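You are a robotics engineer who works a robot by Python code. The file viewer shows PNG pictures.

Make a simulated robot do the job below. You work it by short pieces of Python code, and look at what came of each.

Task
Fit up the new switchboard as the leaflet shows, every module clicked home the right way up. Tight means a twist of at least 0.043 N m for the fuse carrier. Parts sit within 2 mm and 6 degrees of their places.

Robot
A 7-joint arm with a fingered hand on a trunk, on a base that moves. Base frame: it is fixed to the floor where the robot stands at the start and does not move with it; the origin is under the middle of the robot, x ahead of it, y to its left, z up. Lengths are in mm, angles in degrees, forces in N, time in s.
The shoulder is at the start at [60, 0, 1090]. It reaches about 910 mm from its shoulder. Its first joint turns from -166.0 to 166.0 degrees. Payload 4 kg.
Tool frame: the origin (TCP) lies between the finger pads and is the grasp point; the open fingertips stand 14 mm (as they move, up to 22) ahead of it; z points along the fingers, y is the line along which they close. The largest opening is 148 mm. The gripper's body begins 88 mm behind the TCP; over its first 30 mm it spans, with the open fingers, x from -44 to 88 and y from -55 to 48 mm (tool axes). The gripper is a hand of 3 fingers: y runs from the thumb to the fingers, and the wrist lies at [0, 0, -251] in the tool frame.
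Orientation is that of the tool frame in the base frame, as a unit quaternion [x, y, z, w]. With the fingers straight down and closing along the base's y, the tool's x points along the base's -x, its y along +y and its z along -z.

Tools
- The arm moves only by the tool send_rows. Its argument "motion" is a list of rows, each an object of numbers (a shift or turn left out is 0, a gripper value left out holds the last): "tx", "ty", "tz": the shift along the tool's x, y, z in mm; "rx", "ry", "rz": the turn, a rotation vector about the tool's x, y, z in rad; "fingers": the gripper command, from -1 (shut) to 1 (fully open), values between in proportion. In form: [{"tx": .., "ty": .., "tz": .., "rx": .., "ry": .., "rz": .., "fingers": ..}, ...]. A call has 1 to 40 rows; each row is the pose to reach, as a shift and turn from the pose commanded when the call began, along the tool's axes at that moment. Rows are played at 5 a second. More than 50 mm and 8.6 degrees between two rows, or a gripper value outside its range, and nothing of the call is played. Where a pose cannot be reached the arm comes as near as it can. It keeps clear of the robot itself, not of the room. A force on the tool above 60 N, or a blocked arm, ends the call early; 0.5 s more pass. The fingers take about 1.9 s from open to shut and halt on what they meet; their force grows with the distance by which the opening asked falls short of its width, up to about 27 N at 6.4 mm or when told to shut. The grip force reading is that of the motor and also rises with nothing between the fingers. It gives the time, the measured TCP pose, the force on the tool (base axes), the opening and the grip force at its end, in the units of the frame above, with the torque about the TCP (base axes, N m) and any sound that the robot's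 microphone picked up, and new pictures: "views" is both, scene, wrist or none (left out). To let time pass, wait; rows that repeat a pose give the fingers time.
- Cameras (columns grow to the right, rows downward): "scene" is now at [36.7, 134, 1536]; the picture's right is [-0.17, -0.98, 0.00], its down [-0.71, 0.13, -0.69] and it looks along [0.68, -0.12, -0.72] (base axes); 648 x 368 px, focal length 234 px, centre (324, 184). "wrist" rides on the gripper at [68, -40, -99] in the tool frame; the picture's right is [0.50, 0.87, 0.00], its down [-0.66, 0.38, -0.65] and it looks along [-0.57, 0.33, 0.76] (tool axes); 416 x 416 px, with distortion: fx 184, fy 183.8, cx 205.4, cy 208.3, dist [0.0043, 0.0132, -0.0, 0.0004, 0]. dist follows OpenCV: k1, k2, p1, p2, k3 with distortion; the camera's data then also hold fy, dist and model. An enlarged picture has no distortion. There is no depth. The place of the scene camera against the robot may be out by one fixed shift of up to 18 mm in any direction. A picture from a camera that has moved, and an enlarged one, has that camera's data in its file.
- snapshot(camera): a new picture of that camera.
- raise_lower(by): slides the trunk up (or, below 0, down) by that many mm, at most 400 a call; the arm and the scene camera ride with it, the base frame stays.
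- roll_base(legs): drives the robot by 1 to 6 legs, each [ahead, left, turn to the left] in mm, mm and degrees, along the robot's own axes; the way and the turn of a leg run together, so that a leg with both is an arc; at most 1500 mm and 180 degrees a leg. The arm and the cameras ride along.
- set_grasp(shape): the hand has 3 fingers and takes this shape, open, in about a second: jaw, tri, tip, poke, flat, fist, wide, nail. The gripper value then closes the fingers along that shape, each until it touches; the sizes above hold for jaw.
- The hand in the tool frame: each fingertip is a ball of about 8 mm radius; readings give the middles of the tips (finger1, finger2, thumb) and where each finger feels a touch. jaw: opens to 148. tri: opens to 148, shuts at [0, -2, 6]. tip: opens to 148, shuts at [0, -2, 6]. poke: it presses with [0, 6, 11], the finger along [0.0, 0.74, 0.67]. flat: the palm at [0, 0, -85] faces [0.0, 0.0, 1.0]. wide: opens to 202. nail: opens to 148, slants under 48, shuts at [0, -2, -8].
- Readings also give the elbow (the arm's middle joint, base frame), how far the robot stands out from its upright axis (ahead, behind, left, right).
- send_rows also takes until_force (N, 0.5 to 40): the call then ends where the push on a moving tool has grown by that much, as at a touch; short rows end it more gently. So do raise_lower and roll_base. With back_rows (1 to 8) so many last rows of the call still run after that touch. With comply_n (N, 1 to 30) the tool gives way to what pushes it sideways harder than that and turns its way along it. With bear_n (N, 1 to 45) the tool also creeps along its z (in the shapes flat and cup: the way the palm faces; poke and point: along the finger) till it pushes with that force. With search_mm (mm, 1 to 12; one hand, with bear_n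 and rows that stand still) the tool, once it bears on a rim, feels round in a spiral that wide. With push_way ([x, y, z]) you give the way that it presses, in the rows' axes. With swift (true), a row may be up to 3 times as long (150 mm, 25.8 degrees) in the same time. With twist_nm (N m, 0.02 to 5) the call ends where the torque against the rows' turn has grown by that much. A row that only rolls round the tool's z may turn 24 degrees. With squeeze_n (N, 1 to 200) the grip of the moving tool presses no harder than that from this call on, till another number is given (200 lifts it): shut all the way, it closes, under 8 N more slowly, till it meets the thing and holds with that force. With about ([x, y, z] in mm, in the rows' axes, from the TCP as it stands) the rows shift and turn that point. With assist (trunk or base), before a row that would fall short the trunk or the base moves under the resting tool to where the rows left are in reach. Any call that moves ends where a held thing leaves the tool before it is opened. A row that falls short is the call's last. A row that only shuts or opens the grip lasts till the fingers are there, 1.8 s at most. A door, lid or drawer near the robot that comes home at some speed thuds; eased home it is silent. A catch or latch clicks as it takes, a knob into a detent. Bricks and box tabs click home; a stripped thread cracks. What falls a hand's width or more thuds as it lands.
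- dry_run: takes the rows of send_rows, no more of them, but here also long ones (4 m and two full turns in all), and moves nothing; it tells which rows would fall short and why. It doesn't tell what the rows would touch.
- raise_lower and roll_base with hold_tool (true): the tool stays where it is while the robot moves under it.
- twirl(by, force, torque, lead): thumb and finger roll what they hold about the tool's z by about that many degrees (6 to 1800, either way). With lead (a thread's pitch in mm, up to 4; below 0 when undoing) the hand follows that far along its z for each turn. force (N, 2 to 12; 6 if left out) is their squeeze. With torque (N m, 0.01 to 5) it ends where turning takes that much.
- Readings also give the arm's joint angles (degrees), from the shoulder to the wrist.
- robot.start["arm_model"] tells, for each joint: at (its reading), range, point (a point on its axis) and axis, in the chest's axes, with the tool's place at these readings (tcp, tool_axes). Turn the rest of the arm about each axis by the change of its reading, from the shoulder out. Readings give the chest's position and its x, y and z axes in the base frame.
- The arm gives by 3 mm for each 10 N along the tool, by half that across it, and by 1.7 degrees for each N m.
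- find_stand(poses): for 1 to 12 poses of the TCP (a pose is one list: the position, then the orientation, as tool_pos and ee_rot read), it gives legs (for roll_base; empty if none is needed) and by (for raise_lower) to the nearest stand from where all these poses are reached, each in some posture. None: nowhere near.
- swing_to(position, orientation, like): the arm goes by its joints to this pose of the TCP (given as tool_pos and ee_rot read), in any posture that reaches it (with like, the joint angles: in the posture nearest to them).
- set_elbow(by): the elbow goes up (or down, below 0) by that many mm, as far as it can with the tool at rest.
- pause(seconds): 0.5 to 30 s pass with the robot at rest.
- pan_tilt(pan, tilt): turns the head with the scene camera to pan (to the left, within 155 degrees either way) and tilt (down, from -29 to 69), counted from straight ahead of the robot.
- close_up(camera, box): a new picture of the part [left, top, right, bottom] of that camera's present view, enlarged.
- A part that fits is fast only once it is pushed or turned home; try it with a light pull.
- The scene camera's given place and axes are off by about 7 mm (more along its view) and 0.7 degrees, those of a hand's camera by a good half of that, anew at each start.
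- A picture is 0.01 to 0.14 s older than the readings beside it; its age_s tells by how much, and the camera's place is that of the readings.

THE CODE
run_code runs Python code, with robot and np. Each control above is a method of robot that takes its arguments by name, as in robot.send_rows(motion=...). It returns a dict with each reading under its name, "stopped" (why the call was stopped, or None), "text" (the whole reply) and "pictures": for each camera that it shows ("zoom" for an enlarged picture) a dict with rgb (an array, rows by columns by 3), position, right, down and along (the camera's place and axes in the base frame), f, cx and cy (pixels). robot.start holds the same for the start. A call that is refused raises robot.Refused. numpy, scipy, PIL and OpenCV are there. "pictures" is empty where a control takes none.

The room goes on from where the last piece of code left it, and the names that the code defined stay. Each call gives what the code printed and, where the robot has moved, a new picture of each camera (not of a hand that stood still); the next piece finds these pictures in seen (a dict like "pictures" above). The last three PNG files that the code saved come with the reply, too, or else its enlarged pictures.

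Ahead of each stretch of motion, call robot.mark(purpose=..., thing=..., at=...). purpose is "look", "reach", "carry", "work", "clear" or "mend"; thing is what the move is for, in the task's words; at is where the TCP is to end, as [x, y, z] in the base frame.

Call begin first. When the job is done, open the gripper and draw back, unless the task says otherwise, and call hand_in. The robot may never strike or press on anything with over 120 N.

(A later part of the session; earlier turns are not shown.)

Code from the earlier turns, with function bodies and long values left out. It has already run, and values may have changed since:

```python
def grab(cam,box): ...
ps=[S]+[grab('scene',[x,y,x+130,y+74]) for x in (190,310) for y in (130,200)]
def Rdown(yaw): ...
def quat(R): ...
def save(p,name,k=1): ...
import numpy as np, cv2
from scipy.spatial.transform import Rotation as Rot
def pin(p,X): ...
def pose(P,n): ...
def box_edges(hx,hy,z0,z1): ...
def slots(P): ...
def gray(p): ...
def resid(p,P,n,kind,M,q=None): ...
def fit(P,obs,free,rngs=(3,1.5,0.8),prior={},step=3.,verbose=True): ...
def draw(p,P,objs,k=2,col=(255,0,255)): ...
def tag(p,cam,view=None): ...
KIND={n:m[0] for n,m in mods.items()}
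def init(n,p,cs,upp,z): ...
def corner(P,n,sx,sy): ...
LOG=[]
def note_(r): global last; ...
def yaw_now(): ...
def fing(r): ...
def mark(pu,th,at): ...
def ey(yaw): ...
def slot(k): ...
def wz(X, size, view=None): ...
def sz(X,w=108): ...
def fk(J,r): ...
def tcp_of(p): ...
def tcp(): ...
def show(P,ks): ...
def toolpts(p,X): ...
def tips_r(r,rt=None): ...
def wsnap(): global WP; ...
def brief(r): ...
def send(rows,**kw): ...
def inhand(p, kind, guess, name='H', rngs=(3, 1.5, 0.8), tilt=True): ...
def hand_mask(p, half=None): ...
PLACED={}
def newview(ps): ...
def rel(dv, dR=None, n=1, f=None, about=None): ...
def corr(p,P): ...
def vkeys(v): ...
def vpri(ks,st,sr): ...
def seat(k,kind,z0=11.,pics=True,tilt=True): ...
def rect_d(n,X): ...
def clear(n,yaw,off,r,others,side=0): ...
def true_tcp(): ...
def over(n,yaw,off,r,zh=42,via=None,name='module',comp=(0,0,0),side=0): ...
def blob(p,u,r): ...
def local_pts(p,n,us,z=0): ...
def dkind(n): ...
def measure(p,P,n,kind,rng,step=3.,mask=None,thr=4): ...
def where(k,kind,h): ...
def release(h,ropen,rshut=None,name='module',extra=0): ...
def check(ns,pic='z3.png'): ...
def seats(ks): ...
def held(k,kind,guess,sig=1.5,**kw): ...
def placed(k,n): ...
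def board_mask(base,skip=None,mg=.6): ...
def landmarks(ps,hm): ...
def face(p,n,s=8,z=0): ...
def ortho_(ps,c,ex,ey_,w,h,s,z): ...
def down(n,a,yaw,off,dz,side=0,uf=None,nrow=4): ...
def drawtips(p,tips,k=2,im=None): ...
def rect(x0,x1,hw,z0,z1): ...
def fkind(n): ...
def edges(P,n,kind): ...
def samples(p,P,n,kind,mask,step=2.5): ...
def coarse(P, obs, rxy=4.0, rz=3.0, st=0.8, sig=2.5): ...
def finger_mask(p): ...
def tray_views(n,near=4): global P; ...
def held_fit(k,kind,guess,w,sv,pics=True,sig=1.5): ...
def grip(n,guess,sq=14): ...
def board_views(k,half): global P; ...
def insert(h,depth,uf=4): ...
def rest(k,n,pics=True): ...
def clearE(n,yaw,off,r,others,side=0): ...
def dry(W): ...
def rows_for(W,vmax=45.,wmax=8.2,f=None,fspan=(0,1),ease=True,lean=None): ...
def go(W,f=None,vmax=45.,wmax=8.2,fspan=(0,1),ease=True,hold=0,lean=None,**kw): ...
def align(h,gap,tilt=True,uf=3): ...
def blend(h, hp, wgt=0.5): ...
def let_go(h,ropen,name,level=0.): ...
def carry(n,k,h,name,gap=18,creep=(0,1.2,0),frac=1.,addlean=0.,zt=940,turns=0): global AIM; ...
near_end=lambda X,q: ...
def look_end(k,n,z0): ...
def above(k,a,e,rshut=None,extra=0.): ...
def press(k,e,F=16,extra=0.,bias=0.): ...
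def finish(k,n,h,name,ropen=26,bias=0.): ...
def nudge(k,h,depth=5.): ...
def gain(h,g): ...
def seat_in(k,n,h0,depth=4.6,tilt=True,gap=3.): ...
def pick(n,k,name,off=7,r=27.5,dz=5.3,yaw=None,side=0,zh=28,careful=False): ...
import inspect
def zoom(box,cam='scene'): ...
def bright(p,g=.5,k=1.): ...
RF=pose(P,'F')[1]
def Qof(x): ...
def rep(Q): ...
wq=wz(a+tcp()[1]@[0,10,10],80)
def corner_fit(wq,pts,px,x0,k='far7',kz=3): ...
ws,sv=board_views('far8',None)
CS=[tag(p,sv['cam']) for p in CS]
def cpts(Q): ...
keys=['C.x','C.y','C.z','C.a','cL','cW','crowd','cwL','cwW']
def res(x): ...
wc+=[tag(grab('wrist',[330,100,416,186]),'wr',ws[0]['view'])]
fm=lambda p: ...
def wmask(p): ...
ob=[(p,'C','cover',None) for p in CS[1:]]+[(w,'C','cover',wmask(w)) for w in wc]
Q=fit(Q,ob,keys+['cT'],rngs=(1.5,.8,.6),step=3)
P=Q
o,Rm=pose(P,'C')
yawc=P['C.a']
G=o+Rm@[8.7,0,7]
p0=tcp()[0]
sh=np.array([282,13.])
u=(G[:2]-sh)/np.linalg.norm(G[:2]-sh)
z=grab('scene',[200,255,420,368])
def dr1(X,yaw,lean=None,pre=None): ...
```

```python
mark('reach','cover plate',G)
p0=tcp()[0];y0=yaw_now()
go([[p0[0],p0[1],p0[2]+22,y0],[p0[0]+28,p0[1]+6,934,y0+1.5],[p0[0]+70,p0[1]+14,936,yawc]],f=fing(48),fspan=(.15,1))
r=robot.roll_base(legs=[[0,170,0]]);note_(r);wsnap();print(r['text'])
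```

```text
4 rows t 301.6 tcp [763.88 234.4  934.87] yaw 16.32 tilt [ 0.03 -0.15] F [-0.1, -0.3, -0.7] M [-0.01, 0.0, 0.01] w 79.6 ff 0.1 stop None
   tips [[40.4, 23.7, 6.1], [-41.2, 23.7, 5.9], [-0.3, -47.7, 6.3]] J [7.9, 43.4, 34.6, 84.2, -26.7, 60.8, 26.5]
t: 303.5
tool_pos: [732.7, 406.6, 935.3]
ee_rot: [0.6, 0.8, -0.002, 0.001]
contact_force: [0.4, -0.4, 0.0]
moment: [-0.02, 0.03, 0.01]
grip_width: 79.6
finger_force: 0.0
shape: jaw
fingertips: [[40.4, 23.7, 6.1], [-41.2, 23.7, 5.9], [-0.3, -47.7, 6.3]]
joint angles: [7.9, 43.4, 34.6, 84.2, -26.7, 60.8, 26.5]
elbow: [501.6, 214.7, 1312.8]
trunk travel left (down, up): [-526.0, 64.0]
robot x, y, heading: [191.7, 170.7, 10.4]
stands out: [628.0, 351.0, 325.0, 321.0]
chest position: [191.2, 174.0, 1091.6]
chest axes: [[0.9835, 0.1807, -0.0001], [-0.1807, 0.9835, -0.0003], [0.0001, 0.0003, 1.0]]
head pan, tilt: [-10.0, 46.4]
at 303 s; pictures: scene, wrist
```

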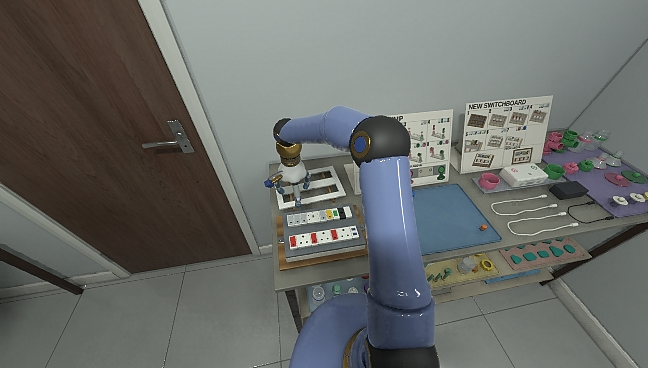

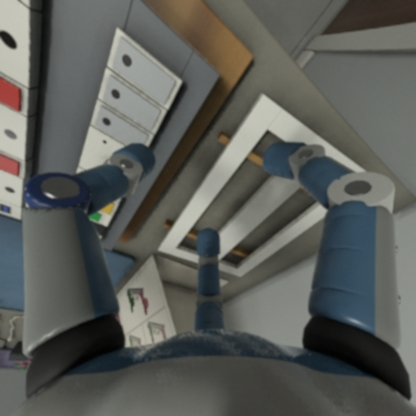

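```python
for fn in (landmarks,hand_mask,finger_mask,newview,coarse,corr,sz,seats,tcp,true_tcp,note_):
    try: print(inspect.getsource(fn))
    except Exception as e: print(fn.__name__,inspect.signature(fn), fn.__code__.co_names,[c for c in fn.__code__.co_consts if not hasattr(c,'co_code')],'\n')
print({k:round(v,3) for k,v in P.items() if k.startswith(('sc.','wr.'))})
Fo=pose(P,'F')[0]
sB=[sz(Fo+RF@[0,y,10],50) for y in(70,-70)];sA=sz(Fo,100)
save(draw(sA,P,[('p'+k,KIND[n]) for k,n in PLACED.items()]),'z1.png')
```

```text
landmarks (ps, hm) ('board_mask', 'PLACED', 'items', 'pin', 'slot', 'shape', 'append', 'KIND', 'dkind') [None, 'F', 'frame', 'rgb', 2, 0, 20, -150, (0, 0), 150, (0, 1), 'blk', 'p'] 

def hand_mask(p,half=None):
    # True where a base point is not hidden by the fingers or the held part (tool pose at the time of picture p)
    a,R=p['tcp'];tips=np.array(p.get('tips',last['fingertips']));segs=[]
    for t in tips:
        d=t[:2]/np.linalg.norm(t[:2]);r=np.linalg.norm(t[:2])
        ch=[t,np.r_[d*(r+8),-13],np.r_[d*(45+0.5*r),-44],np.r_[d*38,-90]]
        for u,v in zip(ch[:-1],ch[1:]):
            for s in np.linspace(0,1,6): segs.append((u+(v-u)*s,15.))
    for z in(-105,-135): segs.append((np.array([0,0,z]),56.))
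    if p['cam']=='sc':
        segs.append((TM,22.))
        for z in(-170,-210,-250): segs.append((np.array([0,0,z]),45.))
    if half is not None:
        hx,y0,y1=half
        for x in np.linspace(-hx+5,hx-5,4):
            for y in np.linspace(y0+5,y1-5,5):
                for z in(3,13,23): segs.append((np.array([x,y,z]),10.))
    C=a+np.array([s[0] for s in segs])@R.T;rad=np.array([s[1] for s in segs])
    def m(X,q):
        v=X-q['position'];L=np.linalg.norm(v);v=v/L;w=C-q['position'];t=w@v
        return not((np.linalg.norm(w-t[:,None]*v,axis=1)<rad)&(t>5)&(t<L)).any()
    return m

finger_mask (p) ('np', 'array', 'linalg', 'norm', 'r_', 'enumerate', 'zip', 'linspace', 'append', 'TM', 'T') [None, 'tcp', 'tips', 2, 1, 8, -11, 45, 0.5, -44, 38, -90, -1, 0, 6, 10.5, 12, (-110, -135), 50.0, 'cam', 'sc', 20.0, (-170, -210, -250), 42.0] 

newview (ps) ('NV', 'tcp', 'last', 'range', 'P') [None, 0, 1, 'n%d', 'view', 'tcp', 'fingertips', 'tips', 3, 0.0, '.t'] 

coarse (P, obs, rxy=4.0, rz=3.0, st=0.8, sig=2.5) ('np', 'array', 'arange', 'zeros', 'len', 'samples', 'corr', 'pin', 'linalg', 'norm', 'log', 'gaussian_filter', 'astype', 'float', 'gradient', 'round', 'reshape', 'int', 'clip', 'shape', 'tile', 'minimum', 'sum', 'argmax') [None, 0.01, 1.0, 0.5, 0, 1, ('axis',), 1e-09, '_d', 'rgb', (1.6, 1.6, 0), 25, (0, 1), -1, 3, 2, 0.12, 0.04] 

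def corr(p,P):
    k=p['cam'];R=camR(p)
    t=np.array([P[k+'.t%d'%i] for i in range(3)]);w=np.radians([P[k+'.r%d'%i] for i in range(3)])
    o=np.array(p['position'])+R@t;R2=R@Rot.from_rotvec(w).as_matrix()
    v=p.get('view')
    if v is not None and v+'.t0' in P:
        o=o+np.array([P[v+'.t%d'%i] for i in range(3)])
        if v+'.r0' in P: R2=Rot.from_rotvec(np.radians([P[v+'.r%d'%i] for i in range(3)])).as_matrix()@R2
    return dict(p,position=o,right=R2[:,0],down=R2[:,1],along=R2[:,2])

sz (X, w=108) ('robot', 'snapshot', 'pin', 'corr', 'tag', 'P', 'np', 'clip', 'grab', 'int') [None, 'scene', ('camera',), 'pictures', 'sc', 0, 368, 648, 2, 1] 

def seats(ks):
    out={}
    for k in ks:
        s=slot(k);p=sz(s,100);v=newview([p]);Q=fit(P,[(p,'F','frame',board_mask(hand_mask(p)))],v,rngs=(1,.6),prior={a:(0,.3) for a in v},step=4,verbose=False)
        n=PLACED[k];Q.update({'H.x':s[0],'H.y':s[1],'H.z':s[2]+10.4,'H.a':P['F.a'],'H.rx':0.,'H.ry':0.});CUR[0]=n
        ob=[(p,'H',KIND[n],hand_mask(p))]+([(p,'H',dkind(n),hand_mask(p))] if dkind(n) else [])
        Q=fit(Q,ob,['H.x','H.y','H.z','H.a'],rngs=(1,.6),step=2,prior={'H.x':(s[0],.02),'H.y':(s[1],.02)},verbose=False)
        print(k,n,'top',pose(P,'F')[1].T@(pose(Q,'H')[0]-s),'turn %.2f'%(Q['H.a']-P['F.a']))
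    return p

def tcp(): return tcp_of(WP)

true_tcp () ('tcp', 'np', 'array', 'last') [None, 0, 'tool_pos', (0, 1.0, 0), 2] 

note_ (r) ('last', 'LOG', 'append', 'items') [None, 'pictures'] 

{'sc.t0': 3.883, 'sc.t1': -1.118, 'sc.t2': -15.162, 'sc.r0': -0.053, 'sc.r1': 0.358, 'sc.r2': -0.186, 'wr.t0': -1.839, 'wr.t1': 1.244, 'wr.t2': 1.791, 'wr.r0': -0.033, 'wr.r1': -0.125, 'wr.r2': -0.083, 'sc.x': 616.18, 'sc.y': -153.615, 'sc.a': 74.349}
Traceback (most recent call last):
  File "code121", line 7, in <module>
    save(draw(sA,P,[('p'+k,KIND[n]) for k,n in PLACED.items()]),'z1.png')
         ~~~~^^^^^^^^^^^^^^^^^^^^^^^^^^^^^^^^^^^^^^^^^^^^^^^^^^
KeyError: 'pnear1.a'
at 303 s; pictures: 1278_zoom.png, 1280_zoom.png, 1282_zoom.png
```

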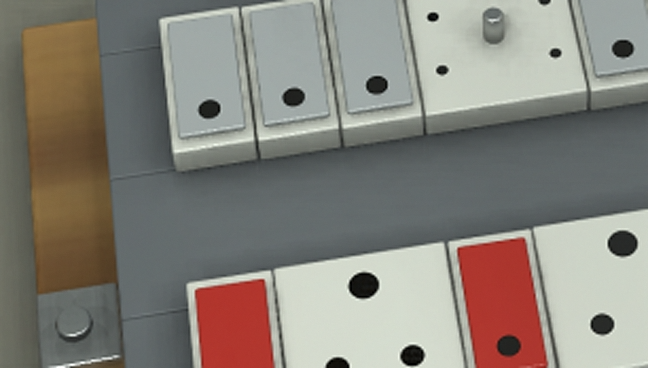

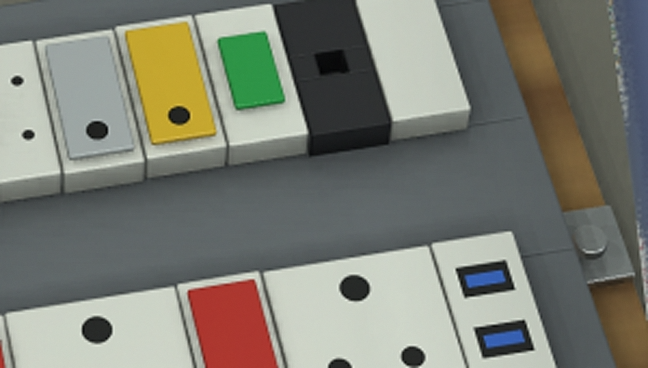

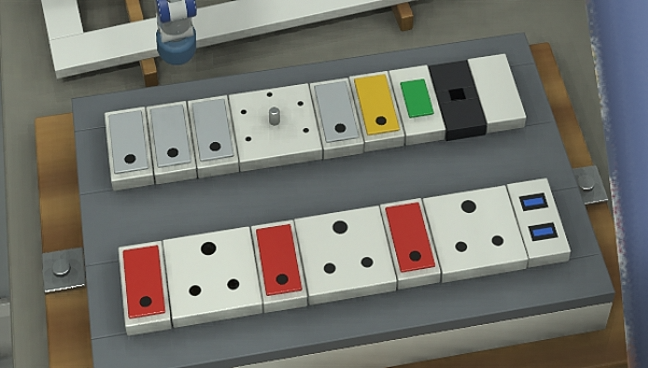

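```python
print(PLACED,[k for k in P if k.startswith('p') and k.endswith('.x')])
sC=[sz(Fo+RF@[x,y,10],56) for x in(45,-45) for y in(70,-70)]
oC,RC=pose(P,'C');sD=[sz(oC+RC@[x,y,0],56) for x,y in((0,-90),(-50,100),(50,-60))]
vs=newview(sC+sD+[sA]);vn=sC[0]['view']
ol=landmarks(sC,hand_mask(sC[0]))
d0=-coarse(P,ol,4.,3.,.8);print(d0)
for kk,v in zip(vs,d0): P[kk]=float(v)
P=fit(P,ol,vs,rngs=(1.5,.8,.6),step=4);print([round(P[k],2) for k in vs])
oc=[(p,'C','cover',hand_mask(p)) for p in sD]
Q=fit(P,oc,['C.x','C.y','C.a'],rngs=(1.5,.8),step=4);print([round(Q[k]-P[k],2) for k in('C.x','C.y','C.a')])
wv=[tag(grab('wrist',b),'wr') for b in([60,0,230,170],[170,70,340,240],[130,170,290,330])];vw=newview(wv)
ow=landmarks(wv,hand_mask(wv[0]));oc2=[(p,'C','cover',hand_mask(p)) for p in wv]
d0=-coarse(P,ow+oc2,4.,3.,.8)
for kk,v in zip(vw,d0): P[kk]=float(v)
P=fit(P,ow+oc2,vw,rngs=(1.5,.8,.6),step=4);print([round(P[k],2) for k in vw])
save(draw(sA,P,[('F','frame'),('C','cover')]+[('p'+n,KIND[n]) for k,n in PLACED.items() if 'p'+n+'.a' in P]),'z1.png')
save(np.hstack([draw(w,P,[('F','frame'),('C','cover')]) for w in wv[:2]]),'z2.png')
```

```text
{'near1': 'sa', 'near3': 'sb', 'near5': 'sc', 'near6': 'usb', 'near4': 'r1', 'near2': 'r2', 'near0': 'r3', 'far3': 'dim', 'far2': 'g4', 'far1': 'g3', 'far0': 'g2', 'far4': 'g1', 'far5': 'yel', 'far6': 'grn', 'far7': 'blk', 'far8': 'wht'} ['psa.x', 'psb.x', 'psc.x', 'pusb.x', 'pr1.x', 'pr2.x', 'pr3.x', 'pdim.x', 'pg4.x', 'pg3.x', 'pg2.x', 'pg1.x', 'pyel.x', 'pgrn.x', 'pblk.x', 'pwht.x']
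[-0.8 -0.8 -0. ]
n 1091 median |r| mm 0.149 share<0.4 0.9
[-1.18, -0.22, 0.73]
n 395 median |r| mm 0.054 share<0.4 1.0
[-0.01, -0.19, 0.03]
n 448 median |r| mm 0.264 share<0.4 0.8
[-0.7, 1.94, 1.2]
at 303 s; pictures: z1.png, z2.png
```

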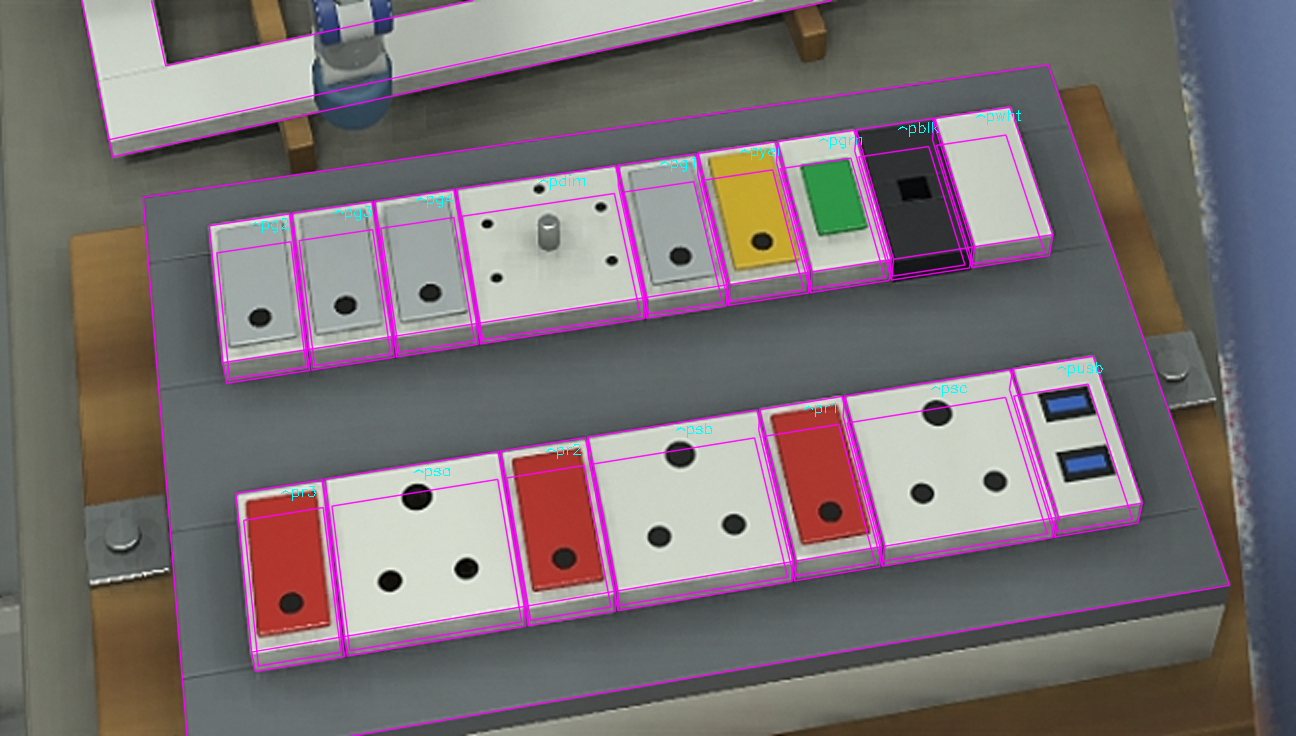

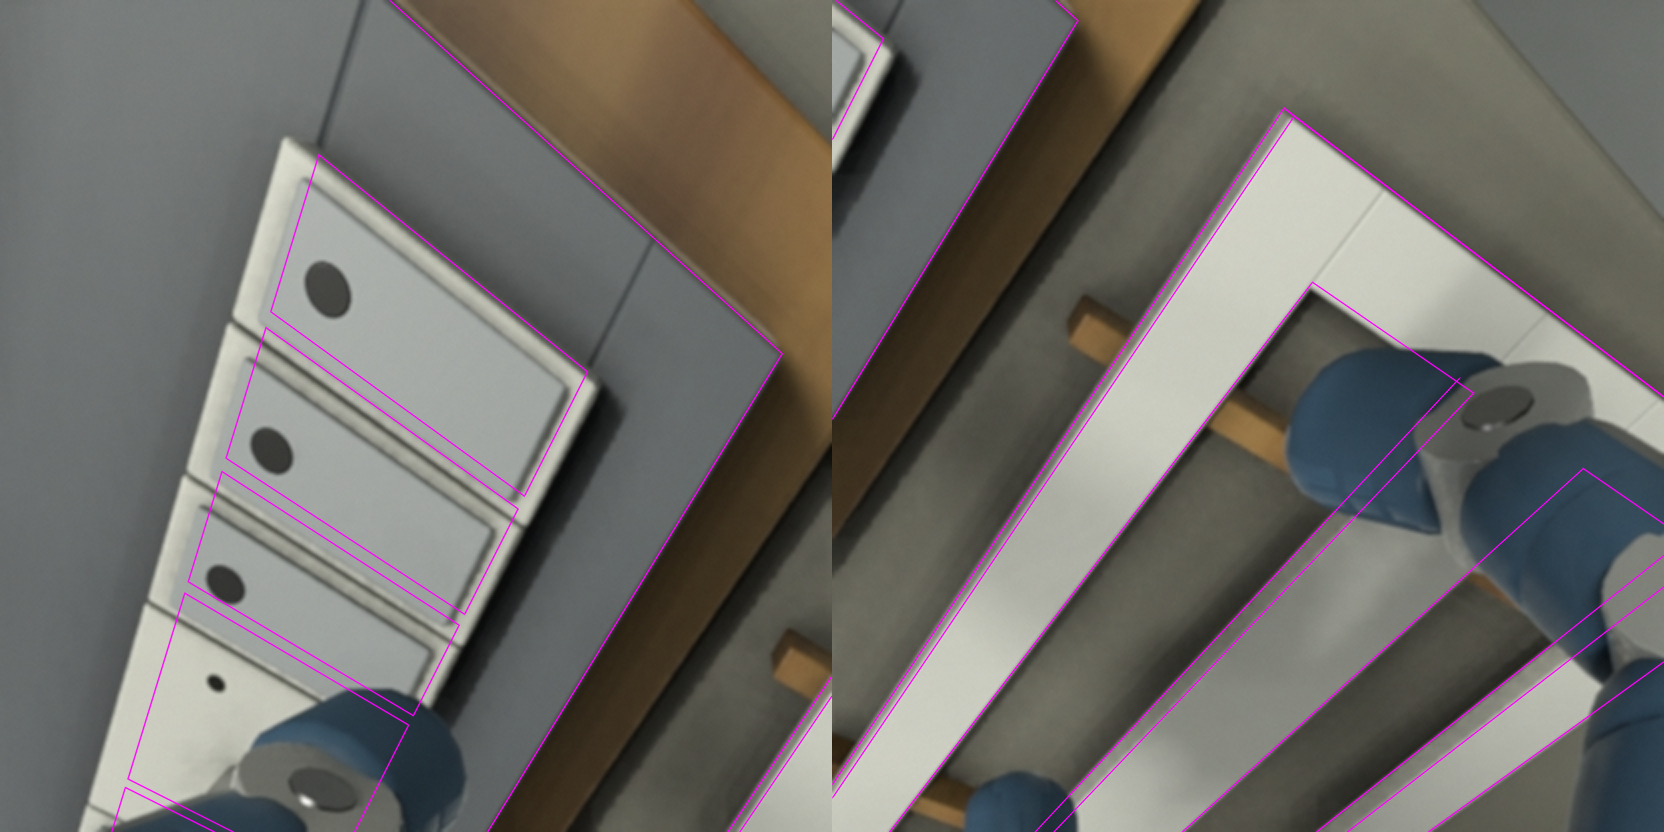

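```python
oC,RC=pose(P,'C');yawc=P['C.a'];G=oC+RC@[8.6,0,7.]
off=np.array([P[k] for k in vw])*.5
mark('reach','cover plate',G)
p0=tcp()[0];Hh=G+[0,0,20]-off
W=[[p0[0]+60,p0[1]-14,922,yawc],[Hh[0]-18,Hh[1]+4,892,yawc],[*Hh,yawc]]
go(W)
def wviews(boxes=([110,0,290,180],[236,0,416,180],[110,100,310,300],[20,110,200,290],[130,220,290,380])):
    wv=[tag(grab('wrist',list(b)),'wr') for b in boxes];return wv,newview(wv)
def on_cover():
    global P
    wv,vw=wviews();oc=[(p,'C','cover',hand_mask(p)) for p in wv]
    d0=-coarse(P,oc,3.2,2.4,.8)
    for kk,v in zip(vw,d0): P[kk]=float(v)
    P=fit(P,oc,vw,rngs=(1.5,.8,.6),step=4);o=np.array([P[k] for k in vw]);a=tcp()[0]+o
    print('offset',o,'tcp minus grip point (up,left,z)',RC.T@(a-G),'yaw err %.2f'%(yaw_now()-yawc))
    save(np.hstack([draw(w,P,[('C','cover')]) for w in(wv[0],wv[2])]),'z1.png');return a
a=on_cover()
```

```text
5 rows t 305.6 tcp [865.89 375.82 869.07] yaw 16.48 tilt [ 0.01 -0.17] F [-0.5, -0.7, 0.1] M [0.0, -0.02, 0.02] w 79.6 ff 0.1 stop None
   tips [[40.4, 23.7, 6.1], [-41.2, 23.7, 5.9], [-0.3, -47.7, 6.3]] J [2.8, 69.9, 29.6, 40.5, -28.9, 74.4, 10.7]
n 353 median |r| mm 0.207 share<0.4 0.88
offset [-0.26  1.52  0.08] tcp minus grip point (up,left,z) [ 1.27  2.84 21.41] yaw err 0.13
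at 306 s; pictures: scene, wrist, z1.png
```

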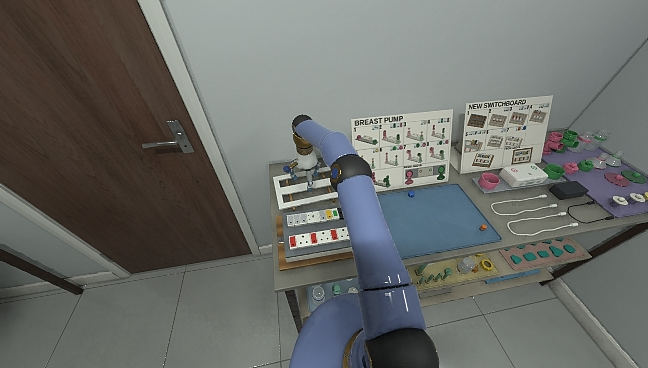

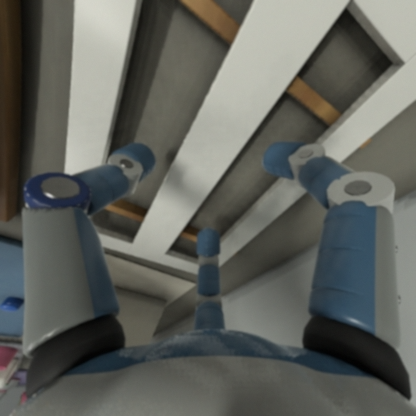

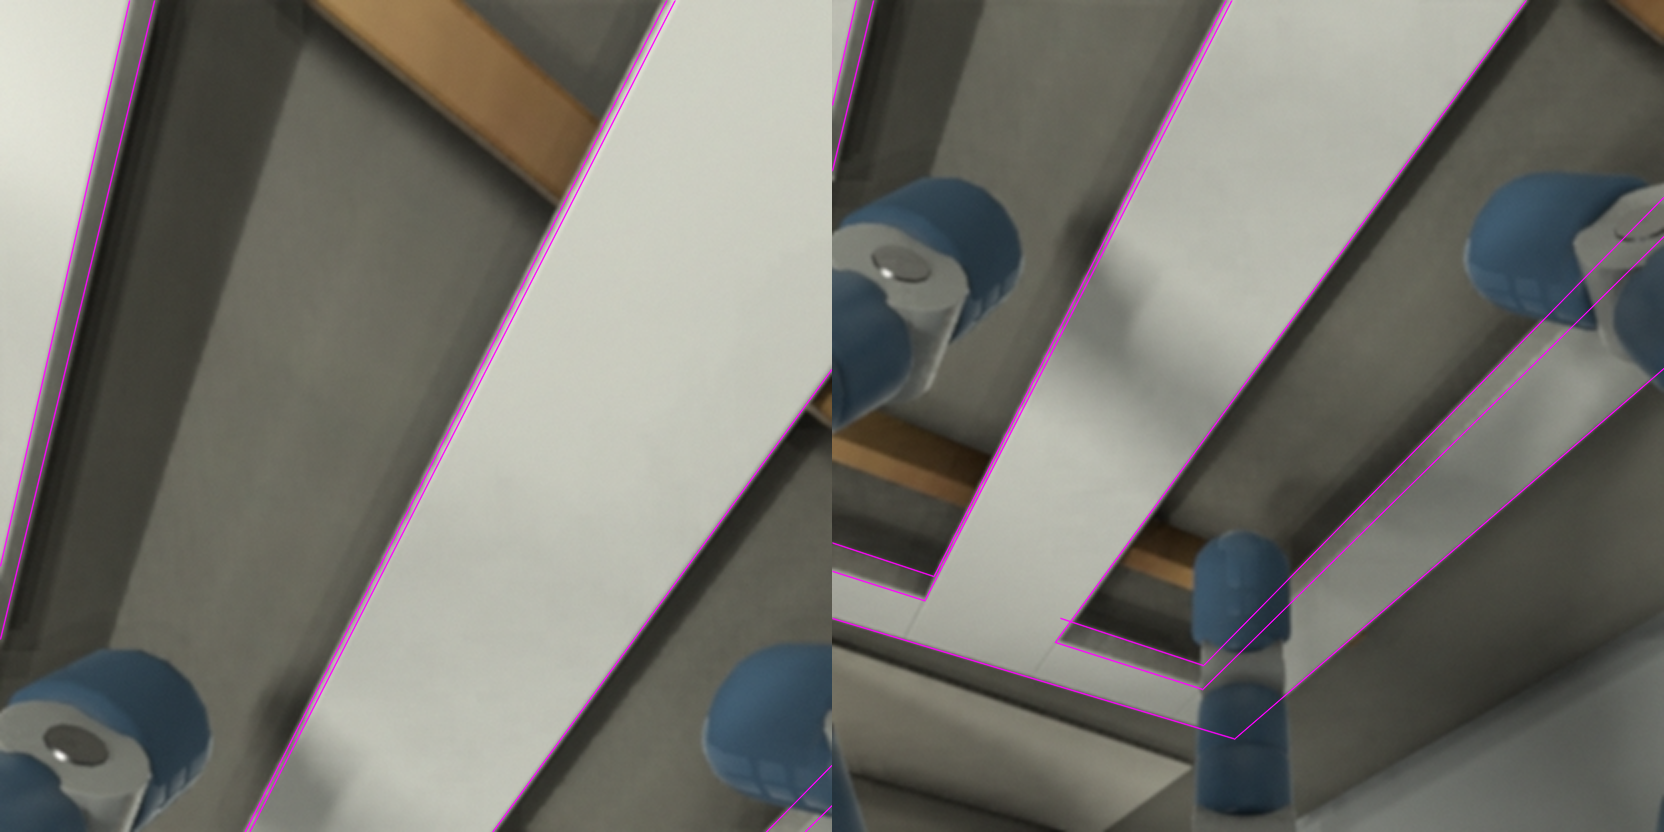

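```python
G=oC+RC@[8.6,0,6.4]
d=G-a;d[:2]*=.8
rows=[rel([d[0]*u_,d[1]*u_,d[2]*v],[0,0,np.radians(-.1)*u_])[0] for u_,v in((.7,.2),(1,.5),(1,.8),(1,1))]
r=send(rows,until_force=3);a=on_cover()
```

```text
4 rows t 306.9 tcp [864.61 372.4  847.69] yaw 16.38 tilt [ 0.08 -0.12] F [0.0, 0.3, -0.2] M [-0.01, 0.01, 0.03] w 79.6 ff 0.1 stop None
   tips [[40.4, 23.7, 6.1], [-41.2, 23.7, 5.9], [-0.3, -47.7, 6.3]] J [3.1, 71.2, 29.0, 42.2, -29.1, 71.6, 11.0]
n 277 median |r| mm 0.148 share<0.4 0.99
offset [-0.02  3.04 -1.68] tcp minus grip point (up,left,z) [-0.26  1.32 -1.13] yaw err 0.03
at 307 s; pictures: scene, wrist, z1.png
```

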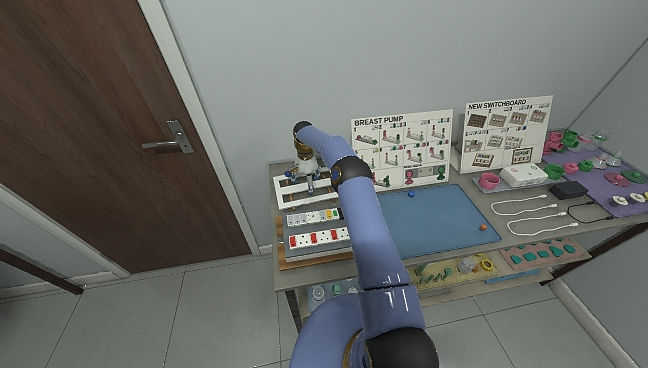

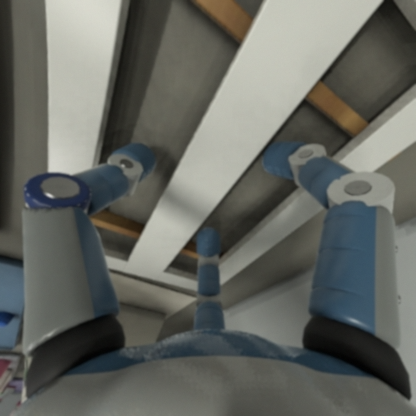

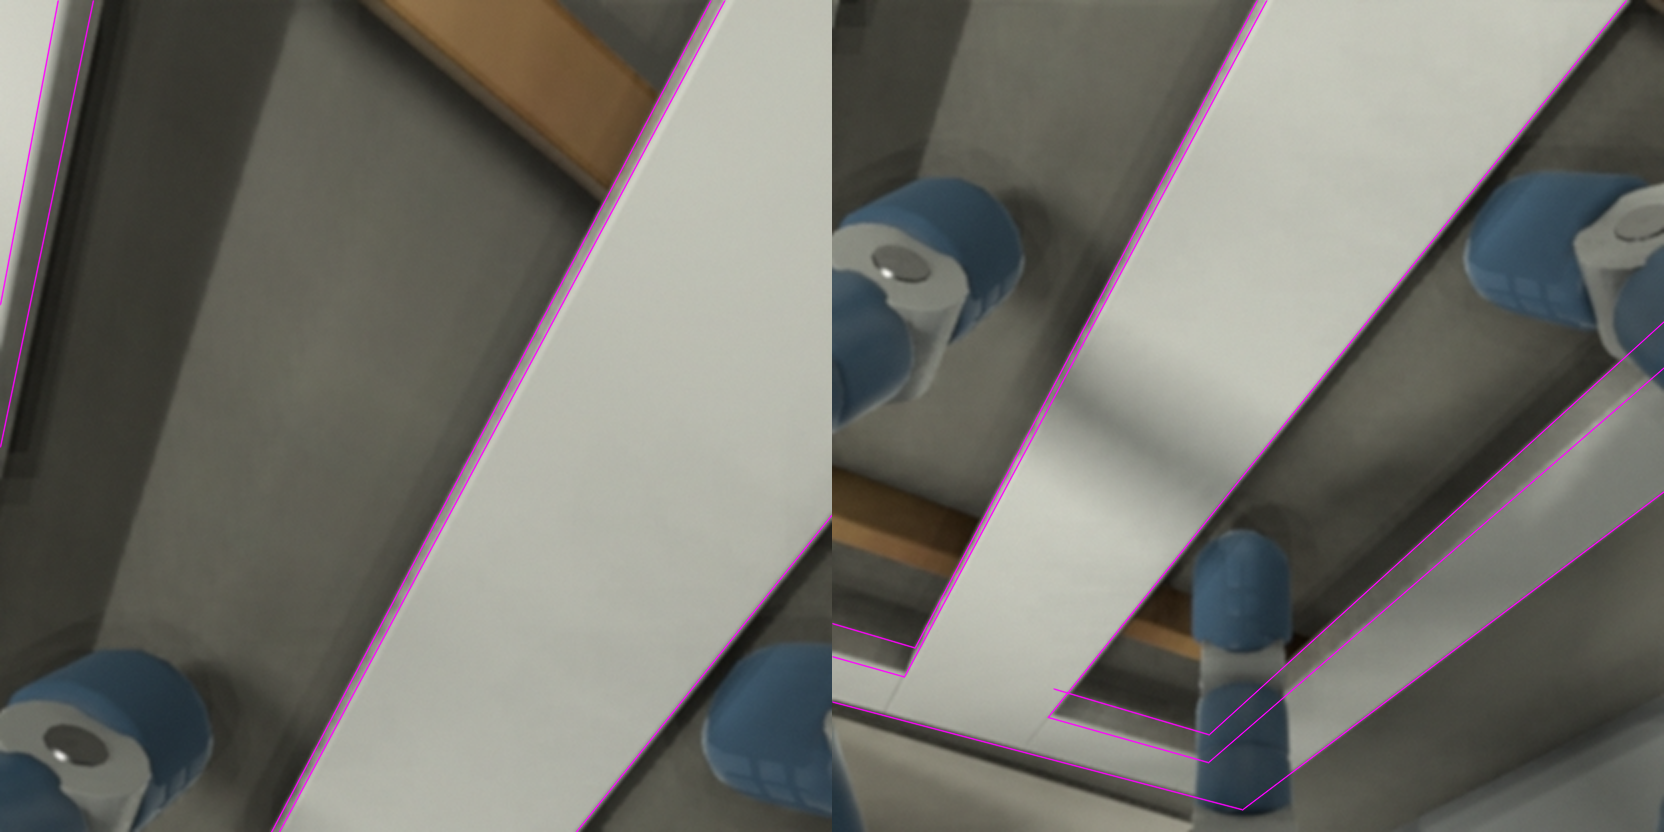

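```python
WV0=[w for w in wviews()[0]]
r=send([{'fingers':-1}],squeeze_n=20)
wv,vw=wviews();save(np.hstack([draw(w,P,[('C','cover')]) for w in(wv[0],wv[2])]),'z1.png')
save(sz(oC,70),'z2.png',2)
```

```text
1 rows t 308.6 tcp [864.74 372.55 847.28] yaw 16.39 tilt [ 0.08 -0.1 ] F [-0.4, 0.6, -0.3] M [-0.02, -0.05, 0.02] w 50.1 ff 0.1 stop None
   tips [[25.9, 16.2, 6.3], [-29.3, 17.1, 5.7], [-0.8, -34.9, 5.9]] J [3.1, 71.3, 29.0, 42.1, -29.1, 71.6, 11.0]
   mean force: [-0.1, -0.08, 0.09]
   touch: [[25.7, 9.0, 6.2], -, [0.4, -29.4, 5.8]]
at 309 s; pictures: scene, wrist, z1.png, z2.png
```

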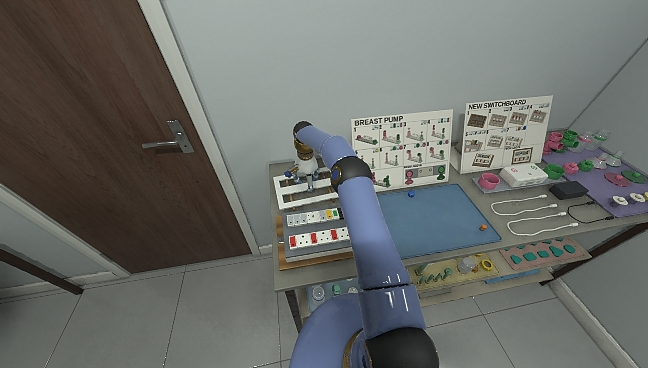

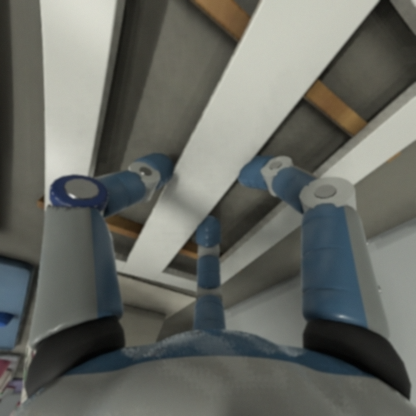

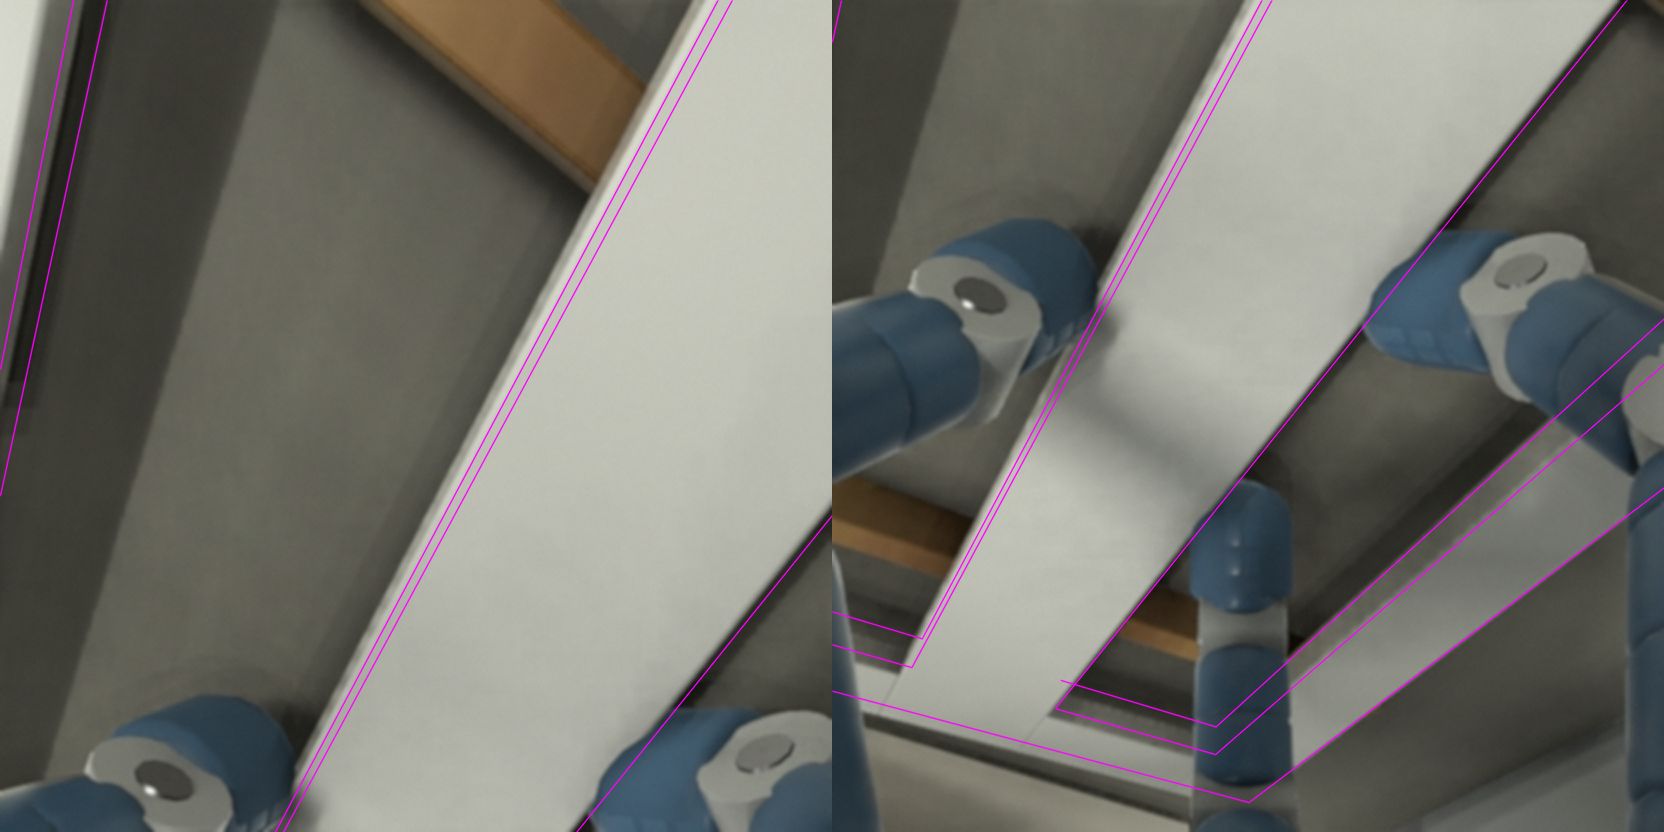

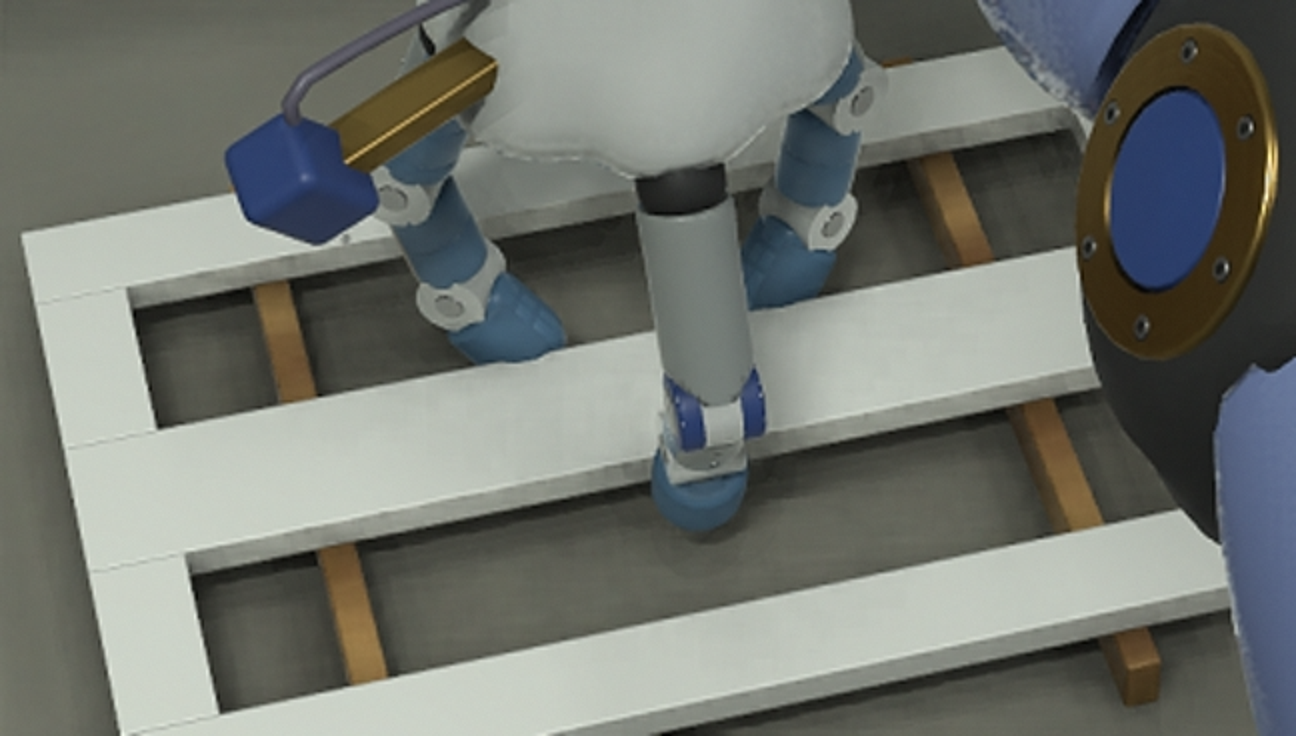

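```python
r=robot.snapshot(camera='wrist');print(r['text']);print([k for k in r])
print([ (l.get('t'),l.get('finger_force'),l.get('grip_width')) for l in LOG[-5:]])
```

```text
taken
['stopped', 'text', 'taken', 'pictures']
[(301.6, 0.1, 79.6), (303.5, 0.0, 79.6), (305.6, 0.1, 79.6), (306.9, 0.1, 79.6), (308.6, 0.1, 50.1)]
at 309 s; pictures: none, as the robot has not moved
```

```python
r=robot.pause(seconds=.5);note_(r);wsnap();print(r['text'])
```

```text
t: 309.1
tool_pos: [864.0, 371.9, 844.9]
ee_rot: [0.6, 0.8, -0.001, 0.001]
contact_force: [0.4, 0.7, 0.8]
mean force: [-0.08, 0.34, 0.28]
moment: [0.0, 0.01, 0.02]
grip_width: 46.9
finger_force: 0.1
shape: jaw
fingertips: [[22.2, 14.5, 6.6], [-28.9, 15.9, 6.6], [0.0, -36.8, 6.4]]
touch: [[22.1, 8.5, 7.0], -, [0.4, -29.7, 5.6]]
joint angles: [3.1, 71.2, 29.0, 42.1, -29.1, 71.6, 11.0]
elbow: [576.9, 243.2, 1170.2]
trunk travel left (down, up): [-526.0, 64.0]
robot x, y, heading: [191.8, 170.3, 10.4]
stands out: [747.0, 351.0, 325.0, 320.0]
chest position: [191.6, 171.4, 1090.7]
chest axes: [[0.9835, 0.1807, -0.0001], [-0.1807, 0.9835, -0.0001], [0.0001, 0.0001, 1.0]]
head pan, tilt: [-10.0, 46.4]
at 309 s; pictures: scene, wrist
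```

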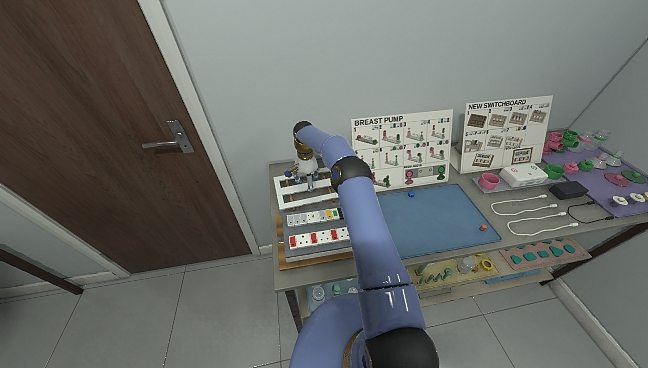

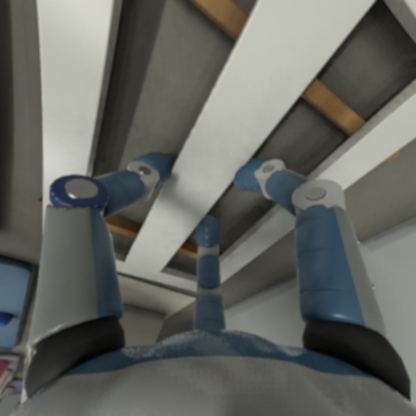

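```python
VS=vn
def cover_pose(Q0,free=('C.x','C.y','C.z','C.a'),rxy=4.,pts=((0,110),(-60,100),(-70,-20),(60,60),(-60,-90)),verbose=True):
    o,Rm=pose(Q0,'C');ps=[sz(o+Rm@[x,y,0],56) for x,y in pts];newview(ps)
    for p in ps: p['view']=VS
    ob=[(p,'C','cover',arm_mask(p)) for p in ps]
    Q=fit(Q0,ob,list(free),rngs=(3,1.5,.8,.6),step=4,verbose=verbose);return Q,ps
def arm_mask(p):
    hm=hand_mask(p);el=np.array(last['elbow']);a_,R_=tcp();wr=a_+R_@[0,0,-251.];sh_=np.array(last['chest_position'] if 'chest_position' in last else last['chest position'])+np.array([59,10.8,0])
    C=np.array([u+(v-u)*t for u,v in((sh_,el),(el,wr)) for t in np.linspace(0,1,12)])
    def m(X,q):
        v=X-q['position'];L=np.linalg.norm(v);v=v/L;w=C-q['position'];t=w@v
        return hm(X,q) and not (np.linalg.norm(w-t[:,None]*v,axis=1)<62).any()
    return m
print(list(last.keys()))
Q,ps=cover_pose(P,('C.x','C.y','C.a'));print(RC.T@(pose(Q,'C')[0]-oC),Q['C.a']-P['C.a'])
a_,R_=tcp();wq=wz(a_+R_@[0,0,6],130);save(wq,'z1.png',2);save(draw(ps[0],Q,[('C','cover')]),'z2.png');save(sz(oC+[10,0,5],45),'z3.png',2)
```

```text
['stopped', 'text', 't', 'tool_pos', 'ee_rot', 'contact_force', 'mean force', 'moment', 'grip_width', 'finger_force', 'shape', 'fingertips', 'touch', 'joint angles', 'elbow', 'trunk travel left (down, up)', 'robot x, y, heading', 'stands out', 'chest position', 'chest axes', 'head pan, tilt', 'pictures']
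Traceback (most recent call last):
  File "code128", line 15, in <module>
    Q,ps=cover_pose(P,('C.x','C.y','C.a'));print(RC.T@(pose(Q,'C')[0]-oC),Q['C.a']-P['C.a'])
         ~~~~~~~~~~^^^^^^^^^^^^^^^^^^^^^^^
  File "code128", line 6, in cover_pose
    Q=fit(Q0,ob,list(free),rngs=(3,1.5,.8,.6),step=4,verbose=verbose);return Q,ps
ValueError: need at least one array to concatenate
at 309 s; pictures: 1340_zoom.png, 1342_zoom.png, 1344_zoom.png
```

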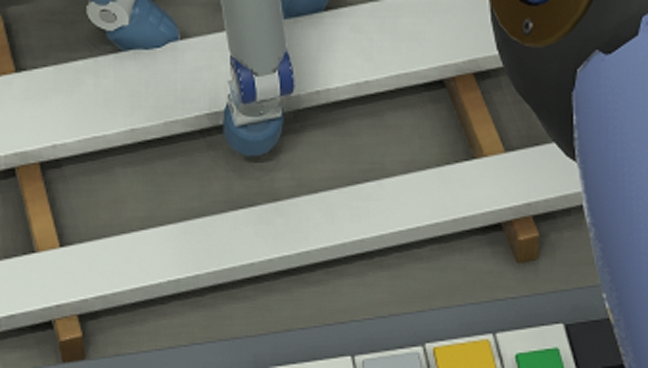

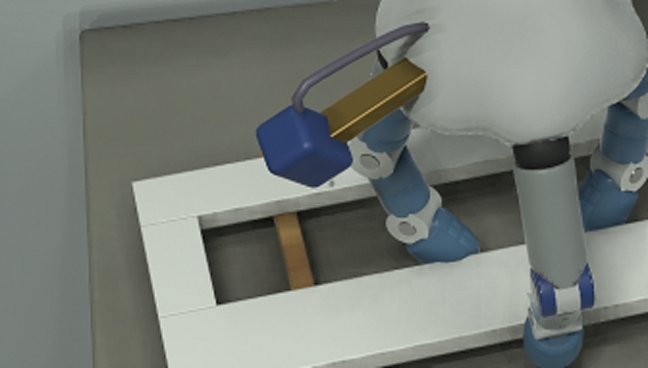

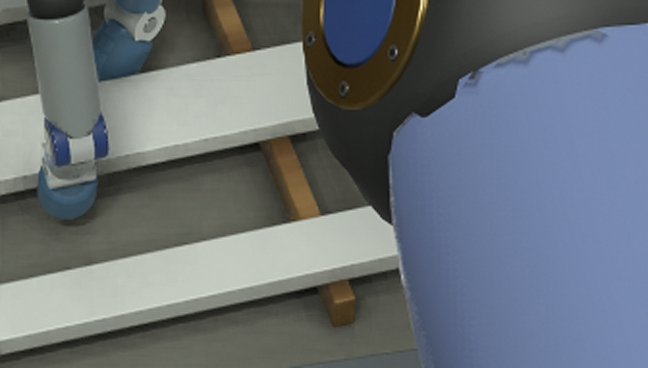

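```python
p=sz(oC+RC@[-60,100,0],56);newview([p]);p['view']=VS
print(len(measure(p,P,'C','cover',2,4,None)),len(measure(p,P,'C','cover',2,4,hand_mask(p))),len(measure(p,P,'C','cover',2,4,arm_mask(p))),last['elbow'],last['chest position'])
a_,R_=tcp();wq=wz(a_+R_@[0,0,6],130);save(wq,'z1.png',2);save(draw(p,P,[('C','cover')]),'z2.png');save(sz(oC+[10,0,5],45),'z3.png',2)
```

```text
109 103 103 [576.9, 243.2, 1170.2] [191.6, 171.4, 1090.7]
at 309 s; pictures: z1.png, z2.png, z3.png
```

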